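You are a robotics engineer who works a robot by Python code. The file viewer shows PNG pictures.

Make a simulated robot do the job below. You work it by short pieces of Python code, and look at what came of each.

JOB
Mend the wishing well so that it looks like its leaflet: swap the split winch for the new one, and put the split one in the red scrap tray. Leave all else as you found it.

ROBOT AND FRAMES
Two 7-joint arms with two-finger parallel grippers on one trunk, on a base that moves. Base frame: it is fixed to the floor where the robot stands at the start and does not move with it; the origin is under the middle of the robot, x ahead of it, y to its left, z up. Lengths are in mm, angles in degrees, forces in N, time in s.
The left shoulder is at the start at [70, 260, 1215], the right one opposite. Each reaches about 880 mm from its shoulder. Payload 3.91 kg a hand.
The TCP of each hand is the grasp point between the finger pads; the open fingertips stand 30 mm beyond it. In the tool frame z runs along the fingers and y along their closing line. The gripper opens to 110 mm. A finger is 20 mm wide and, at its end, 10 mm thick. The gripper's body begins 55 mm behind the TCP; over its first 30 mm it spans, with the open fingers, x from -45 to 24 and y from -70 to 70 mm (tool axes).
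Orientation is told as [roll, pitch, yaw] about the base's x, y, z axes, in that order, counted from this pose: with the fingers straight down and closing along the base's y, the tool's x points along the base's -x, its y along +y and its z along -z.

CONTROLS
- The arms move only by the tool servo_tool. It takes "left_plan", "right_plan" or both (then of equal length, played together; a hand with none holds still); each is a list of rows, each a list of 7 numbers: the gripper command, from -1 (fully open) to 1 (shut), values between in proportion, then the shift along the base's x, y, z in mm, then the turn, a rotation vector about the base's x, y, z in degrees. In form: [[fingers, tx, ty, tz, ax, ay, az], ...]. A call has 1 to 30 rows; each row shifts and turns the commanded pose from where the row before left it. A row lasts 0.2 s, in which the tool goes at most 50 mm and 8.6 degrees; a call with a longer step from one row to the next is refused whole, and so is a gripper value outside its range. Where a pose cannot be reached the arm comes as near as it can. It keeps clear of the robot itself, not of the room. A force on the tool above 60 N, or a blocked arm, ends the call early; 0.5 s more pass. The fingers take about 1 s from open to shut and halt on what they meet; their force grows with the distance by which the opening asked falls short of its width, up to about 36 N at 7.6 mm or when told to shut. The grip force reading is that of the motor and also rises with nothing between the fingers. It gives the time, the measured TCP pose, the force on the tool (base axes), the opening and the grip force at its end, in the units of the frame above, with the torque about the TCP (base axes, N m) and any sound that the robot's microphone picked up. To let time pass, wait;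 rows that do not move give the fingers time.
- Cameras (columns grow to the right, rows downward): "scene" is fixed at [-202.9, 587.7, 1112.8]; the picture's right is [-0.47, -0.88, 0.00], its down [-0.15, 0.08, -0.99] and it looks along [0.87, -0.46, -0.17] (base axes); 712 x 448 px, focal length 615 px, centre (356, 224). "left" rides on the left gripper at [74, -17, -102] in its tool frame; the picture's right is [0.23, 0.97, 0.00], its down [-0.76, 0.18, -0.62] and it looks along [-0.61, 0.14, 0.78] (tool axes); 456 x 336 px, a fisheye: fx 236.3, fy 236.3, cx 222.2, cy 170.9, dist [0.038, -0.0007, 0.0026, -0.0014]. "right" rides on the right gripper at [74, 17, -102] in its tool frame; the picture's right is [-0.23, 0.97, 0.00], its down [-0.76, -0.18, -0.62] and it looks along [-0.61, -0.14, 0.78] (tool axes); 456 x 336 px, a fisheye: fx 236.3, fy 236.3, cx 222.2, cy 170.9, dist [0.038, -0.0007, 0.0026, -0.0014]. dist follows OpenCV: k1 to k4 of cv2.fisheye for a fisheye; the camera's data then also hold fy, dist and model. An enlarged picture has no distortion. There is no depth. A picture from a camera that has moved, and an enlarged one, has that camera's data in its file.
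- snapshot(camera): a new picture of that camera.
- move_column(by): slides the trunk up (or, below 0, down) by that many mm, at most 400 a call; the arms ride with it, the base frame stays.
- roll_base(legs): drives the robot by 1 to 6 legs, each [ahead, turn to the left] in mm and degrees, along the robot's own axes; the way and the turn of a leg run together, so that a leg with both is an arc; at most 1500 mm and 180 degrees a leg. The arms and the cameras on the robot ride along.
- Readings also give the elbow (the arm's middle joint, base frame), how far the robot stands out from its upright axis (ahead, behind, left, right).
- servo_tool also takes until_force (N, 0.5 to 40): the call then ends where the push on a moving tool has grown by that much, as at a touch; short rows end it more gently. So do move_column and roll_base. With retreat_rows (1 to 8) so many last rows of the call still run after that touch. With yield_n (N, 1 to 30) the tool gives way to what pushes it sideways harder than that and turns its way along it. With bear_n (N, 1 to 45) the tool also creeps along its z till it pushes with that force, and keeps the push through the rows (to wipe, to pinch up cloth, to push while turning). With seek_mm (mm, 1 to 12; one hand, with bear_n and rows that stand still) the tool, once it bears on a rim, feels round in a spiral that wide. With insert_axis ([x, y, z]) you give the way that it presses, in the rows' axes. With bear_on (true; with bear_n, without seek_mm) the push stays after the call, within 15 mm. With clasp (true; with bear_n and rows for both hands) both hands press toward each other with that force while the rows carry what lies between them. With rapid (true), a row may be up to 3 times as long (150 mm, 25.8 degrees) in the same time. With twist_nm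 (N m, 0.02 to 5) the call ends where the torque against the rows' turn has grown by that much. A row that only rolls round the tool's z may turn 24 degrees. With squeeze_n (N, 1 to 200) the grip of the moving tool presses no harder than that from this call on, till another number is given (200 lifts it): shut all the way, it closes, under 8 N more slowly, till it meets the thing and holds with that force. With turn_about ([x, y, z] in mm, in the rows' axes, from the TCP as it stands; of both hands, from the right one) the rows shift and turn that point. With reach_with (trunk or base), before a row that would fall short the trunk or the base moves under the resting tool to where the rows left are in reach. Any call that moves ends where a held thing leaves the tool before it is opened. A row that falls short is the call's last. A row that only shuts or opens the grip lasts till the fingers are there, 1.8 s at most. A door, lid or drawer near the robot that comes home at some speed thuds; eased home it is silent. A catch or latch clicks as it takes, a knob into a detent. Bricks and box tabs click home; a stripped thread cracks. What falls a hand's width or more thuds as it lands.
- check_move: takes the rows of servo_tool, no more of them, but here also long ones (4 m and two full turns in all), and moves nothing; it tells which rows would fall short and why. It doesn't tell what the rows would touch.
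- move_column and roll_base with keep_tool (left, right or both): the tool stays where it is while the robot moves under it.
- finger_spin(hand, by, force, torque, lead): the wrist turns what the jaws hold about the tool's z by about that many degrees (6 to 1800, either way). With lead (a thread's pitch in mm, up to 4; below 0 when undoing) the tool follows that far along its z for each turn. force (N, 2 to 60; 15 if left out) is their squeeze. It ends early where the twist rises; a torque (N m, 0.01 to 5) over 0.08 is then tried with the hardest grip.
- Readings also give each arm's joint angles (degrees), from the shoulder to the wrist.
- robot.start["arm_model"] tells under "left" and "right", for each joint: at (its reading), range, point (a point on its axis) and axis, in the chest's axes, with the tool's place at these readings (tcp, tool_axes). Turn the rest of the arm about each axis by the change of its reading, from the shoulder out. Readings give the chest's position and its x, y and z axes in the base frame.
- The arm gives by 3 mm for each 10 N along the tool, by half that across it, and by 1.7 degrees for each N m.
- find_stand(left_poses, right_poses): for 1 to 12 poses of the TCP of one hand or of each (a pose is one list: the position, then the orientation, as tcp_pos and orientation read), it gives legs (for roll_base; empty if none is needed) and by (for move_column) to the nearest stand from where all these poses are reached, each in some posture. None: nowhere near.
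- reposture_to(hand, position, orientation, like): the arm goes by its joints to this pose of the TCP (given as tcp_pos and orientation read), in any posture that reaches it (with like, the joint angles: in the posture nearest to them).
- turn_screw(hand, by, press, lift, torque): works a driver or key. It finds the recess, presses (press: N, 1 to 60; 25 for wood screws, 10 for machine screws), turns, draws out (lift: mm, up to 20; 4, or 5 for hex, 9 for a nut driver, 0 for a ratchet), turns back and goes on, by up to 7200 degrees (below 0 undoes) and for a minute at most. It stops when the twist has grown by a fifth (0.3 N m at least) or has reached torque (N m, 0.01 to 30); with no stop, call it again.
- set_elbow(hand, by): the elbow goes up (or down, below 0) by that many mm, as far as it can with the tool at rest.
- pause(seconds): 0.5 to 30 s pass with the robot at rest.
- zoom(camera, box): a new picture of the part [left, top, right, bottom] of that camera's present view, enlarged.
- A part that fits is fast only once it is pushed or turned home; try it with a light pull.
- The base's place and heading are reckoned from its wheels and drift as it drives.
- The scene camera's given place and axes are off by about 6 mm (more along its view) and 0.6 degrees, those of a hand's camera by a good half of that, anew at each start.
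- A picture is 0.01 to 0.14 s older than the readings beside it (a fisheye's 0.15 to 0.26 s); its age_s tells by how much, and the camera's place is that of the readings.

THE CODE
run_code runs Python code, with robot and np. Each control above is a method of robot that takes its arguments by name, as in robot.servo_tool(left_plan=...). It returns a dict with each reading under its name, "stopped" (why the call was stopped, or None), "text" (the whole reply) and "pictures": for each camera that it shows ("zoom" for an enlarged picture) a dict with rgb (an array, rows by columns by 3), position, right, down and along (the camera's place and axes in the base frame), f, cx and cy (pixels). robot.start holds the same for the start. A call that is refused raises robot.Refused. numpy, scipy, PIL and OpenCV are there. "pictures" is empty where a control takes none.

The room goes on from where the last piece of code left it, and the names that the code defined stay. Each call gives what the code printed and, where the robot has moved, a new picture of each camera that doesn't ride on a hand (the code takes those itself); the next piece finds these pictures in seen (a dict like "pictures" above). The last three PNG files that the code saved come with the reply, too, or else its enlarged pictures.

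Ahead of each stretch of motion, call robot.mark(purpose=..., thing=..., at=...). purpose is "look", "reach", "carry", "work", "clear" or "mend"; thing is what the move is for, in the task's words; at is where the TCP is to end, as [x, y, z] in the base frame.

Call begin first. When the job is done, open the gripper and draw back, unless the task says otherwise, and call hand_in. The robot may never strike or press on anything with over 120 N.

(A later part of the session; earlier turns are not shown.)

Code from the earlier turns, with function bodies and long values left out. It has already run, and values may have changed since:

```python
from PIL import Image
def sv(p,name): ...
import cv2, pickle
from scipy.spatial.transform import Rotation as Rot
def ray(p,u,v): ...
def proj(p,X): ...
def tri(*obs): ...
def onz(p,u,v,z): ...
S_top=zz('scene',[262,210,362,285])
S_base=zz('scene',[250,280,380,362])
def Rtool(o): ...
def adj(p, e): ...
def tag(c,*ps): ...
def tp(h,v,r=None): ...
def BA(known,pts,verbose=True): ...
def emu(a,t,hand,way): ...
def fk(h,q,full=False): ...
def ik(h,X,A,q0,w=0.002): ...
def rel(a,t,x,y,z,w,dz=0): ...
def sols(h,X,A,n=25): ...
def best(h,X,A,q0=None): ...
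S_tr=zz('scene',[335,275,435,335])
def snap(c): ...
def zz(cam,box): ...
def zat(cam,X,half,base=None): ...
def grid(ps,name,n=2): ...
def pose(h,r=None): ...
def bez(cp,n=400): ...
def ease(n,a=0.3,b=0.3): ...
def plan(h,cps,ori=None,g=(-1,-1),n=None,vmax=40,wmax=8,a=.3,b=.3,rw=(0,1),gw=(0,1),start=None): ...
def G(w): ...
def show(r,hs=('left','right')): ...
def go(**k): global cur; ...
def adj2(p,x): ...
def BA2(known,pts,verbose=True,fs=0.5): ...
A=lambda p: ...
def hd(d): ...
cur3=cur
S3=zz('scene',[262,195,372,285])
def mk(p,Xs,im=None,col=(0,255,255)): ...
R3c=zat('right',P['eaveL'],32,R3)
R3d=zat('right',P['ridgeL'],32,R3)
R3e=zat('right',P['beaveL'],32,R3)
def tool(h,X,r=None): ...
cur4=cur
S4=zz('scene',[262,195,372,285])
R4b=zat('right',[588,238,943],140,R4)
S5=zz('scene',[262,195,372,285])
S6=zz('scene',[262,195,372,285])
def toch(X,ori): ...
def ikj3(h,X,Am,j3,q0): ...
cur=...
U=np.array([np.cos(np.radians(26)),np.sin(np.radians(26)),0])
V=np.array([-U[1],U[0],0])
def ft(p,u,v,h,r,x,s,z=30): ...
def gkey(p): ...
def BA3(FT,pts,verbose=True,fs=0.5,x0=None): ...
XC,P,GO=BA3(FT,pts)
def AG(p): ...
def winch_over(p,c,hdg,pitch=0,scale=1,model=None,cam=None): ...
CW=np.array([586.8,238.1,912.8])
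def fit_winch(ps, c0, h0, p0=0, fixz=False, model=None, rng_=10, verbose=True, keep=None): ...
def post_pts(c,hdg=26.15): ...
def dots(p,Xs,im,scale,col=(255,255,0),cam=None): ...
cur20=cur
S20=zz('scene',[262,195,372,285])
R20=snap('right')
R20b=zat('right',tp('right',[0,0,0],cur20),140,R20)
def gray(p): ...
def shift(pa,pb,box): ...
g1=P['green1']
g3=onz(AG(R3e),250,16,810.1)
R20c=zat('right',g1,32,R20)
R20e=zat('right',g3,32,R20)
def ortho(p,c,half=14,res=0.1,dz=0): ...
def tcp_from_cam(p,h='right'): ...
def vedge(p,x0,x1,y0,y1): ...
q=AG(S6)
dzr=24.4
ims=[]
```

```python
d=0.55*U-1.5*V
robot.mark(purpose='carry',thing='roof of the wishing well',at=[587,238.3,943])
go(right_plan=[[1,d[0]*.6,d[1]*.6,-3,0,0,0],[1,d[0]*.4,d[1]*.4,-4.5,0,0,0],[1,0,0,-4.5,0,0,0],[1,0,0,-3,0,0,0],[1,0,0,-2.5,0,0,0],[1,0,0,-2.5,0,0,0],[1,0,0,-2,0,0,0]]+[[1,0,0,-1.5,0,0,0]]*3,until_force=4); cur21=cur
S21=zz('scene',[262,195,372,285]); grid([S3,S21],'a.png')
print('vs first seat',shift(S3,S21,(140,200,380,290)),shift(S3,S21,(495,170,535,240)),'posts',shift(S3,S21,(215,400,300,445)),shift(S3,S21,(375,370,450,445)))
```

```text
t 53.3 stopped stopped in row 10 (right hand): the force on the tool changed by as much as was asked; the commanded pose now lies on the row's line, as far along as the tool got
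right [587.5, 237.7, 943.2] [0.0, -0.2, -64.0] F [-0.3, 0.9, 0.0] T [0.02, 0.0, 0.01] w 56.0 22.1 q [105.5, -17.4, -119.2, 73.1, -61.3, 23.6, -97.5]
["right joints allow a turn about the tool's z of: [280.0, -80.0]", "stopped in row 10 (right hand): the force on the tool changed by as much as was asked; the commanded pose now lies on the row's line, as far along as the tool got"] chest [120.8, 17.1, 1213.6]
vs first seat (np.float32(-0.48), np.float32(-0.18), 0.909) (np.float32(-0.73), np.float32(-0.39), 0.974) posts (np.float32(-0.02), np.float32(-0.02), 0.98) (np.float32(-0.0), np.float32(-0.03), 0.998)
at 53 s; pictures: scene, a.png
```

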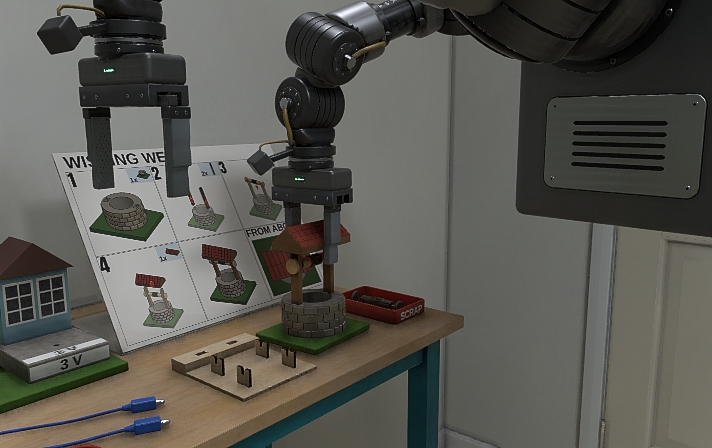

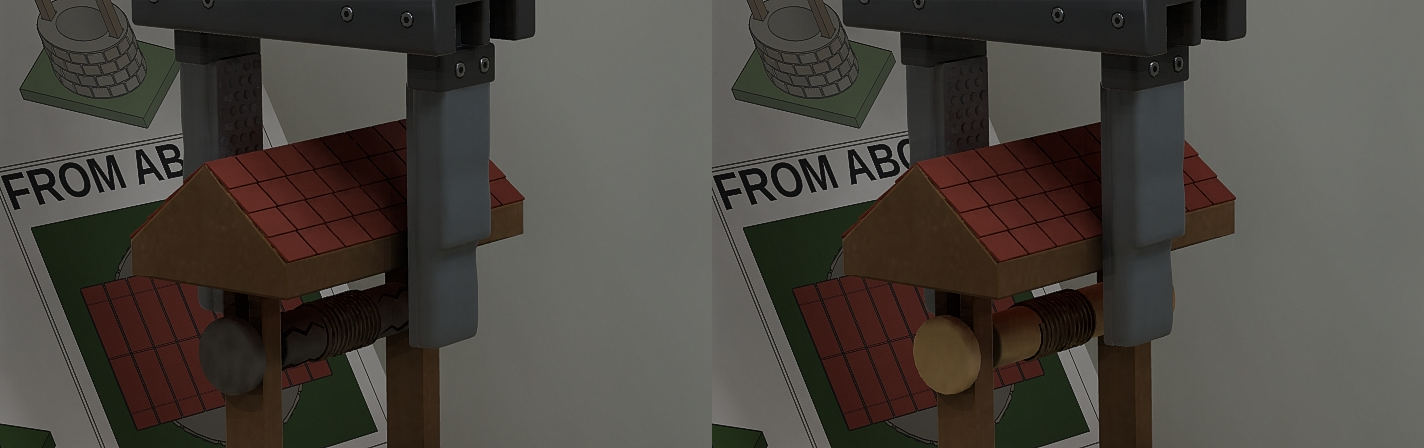

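```python
p0,r0=pose('right')
op=[[G(76),0,0,0,0,0,0]]
upR=[[G(84),0,0,8,0,0,0],[G(92),0,0,20,0,0,0],[G(100),0,0,32,0,0,0]]
s0=p0+[0,0,60]
arcR=plan('right',[s0+[0,0,55],(545,170,1080),(480,60,1085)],g=(G(100),-1),start=(s0,r0),a=0,b=.45,vmax=42,gw=(0,.3))
ck=robot.check_move(right_plan=op+upR+arcR)['text']; print(ck)
if ck=='every row is in reach':
    robot.mark(purpose='clear',thing='roof of the wishing well',at=[480,60,1085])
    go(right_plan=op+upR+arcR)
    Sf=zz('scene',[262,210,362,285]); Sfb=zz('scene',[250,280,380,362]); Sft=zz('scene',[335,275,435,335]); Sfw=zz('scene',[240,205,380,360])
    grid([S_top,Sf,S_base,Sfb],'a.png'); grid([Sft,Sfw],'b.png')
    print('roof',shift(S_top,Sf,(200,100,560,230)),'well',shift(S_base,Sfb,(170,130,520,320)),'tray',shift(S_tr,Sft,(420,260,640,350)))
    Lf=snap('left'); Rf=snap('right'); Image.fromarray(np.hstack([Lf['rgb'],Rf['rgb']])).resize((1824,672),Image.LANCZOS).save('c.png')
```

```text
every row is in reach
t 56.3 stopped None
right [479.5, 58.2, 1085.6] [0.3, -0.1, -64.1] F [0.6, 0.1, 0.2] T [0.01, -0.01, 0.02] w 109.7 0.0 q [122.4, 9.0, -96.6, 128.6, -68.3, 23.7, -67.9]
["right joints allow a turn about the tool's z of: [240.0, -100.0]"] chest [121.0, 16.8, 1213.7]
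roof (np.float32(0.09), np.float32(-0.4), 0.884) well (np.float32(-0.04), np.float32(0.04), 0.956) tray (np.float32(0.7), np.float32(0.44), 0.982)
at 56 s; pictures: scene, a.png, b.png, c.png
```

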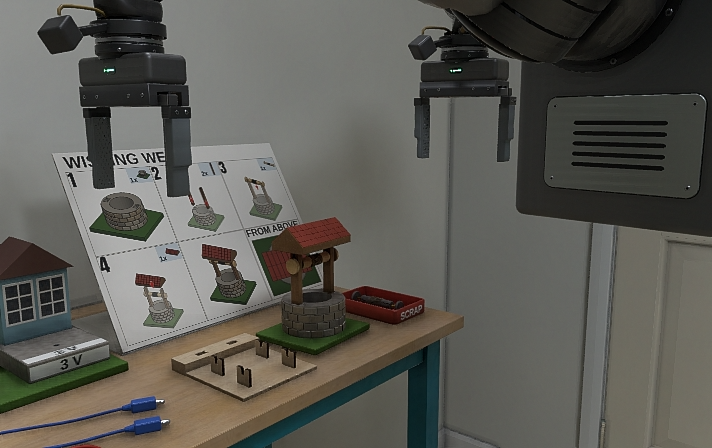

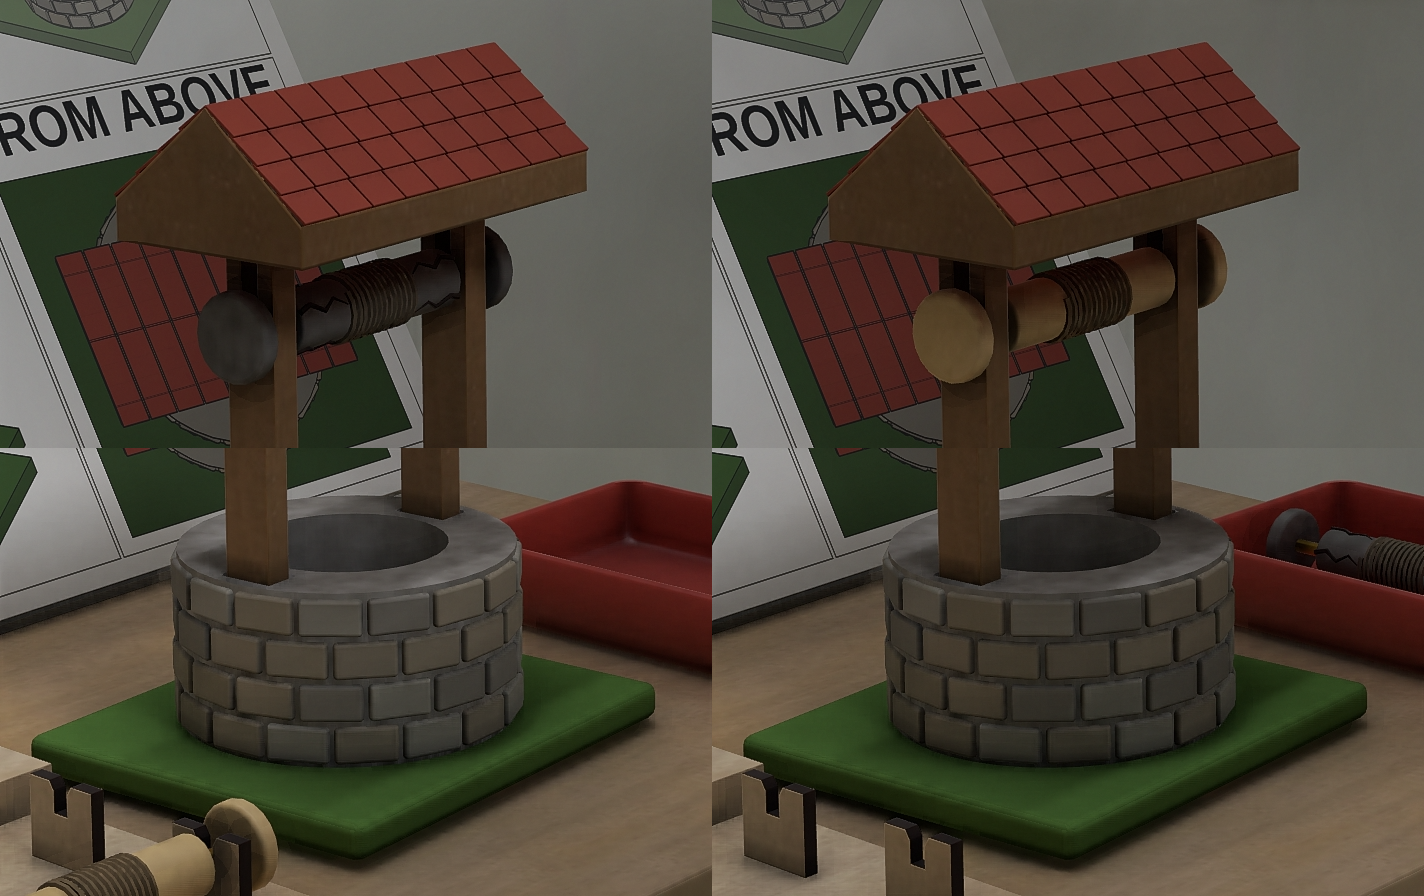

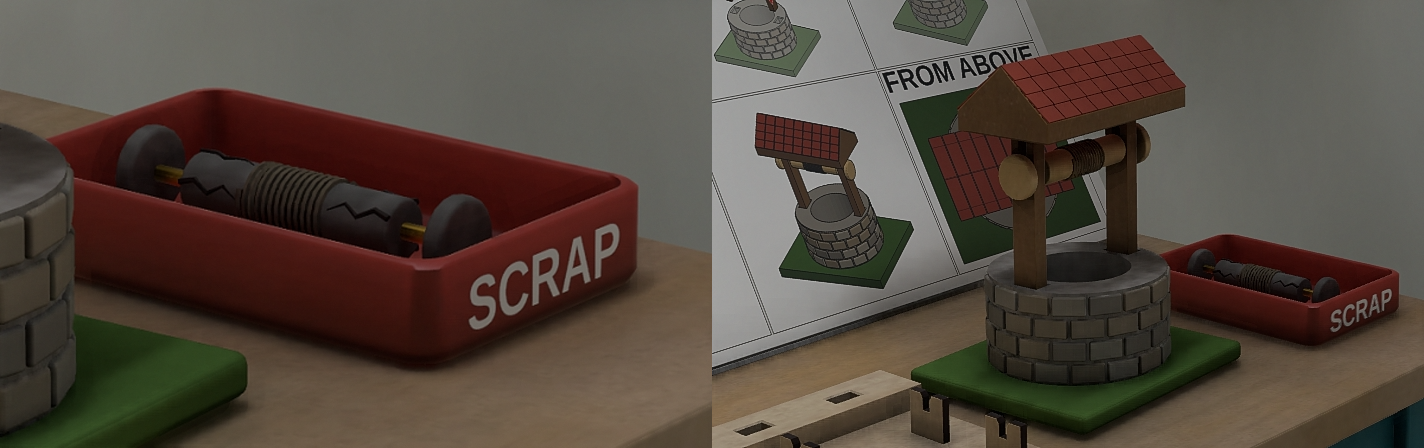

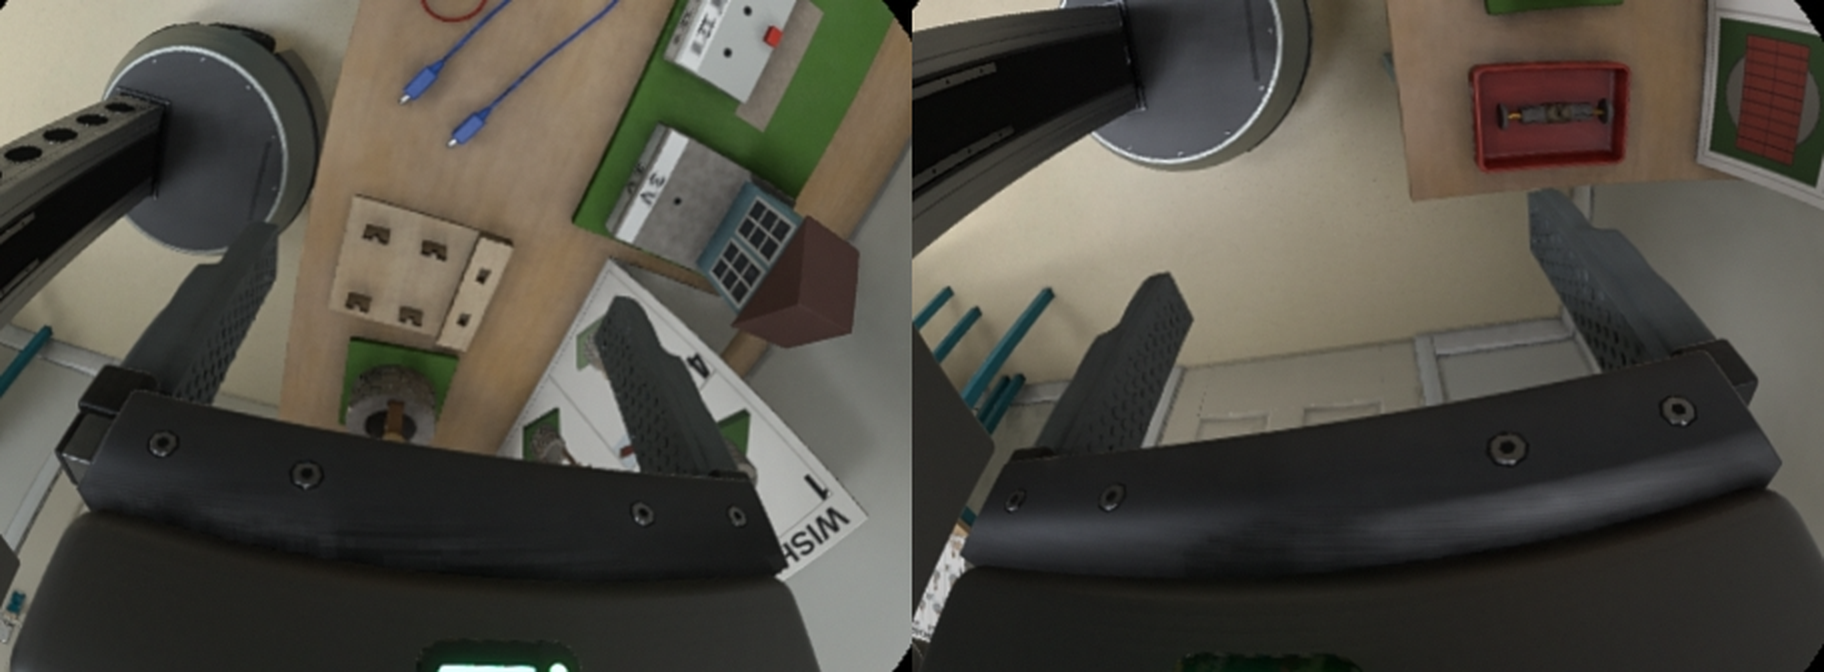

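Request:
hand_in()

```text
Handed in.
```

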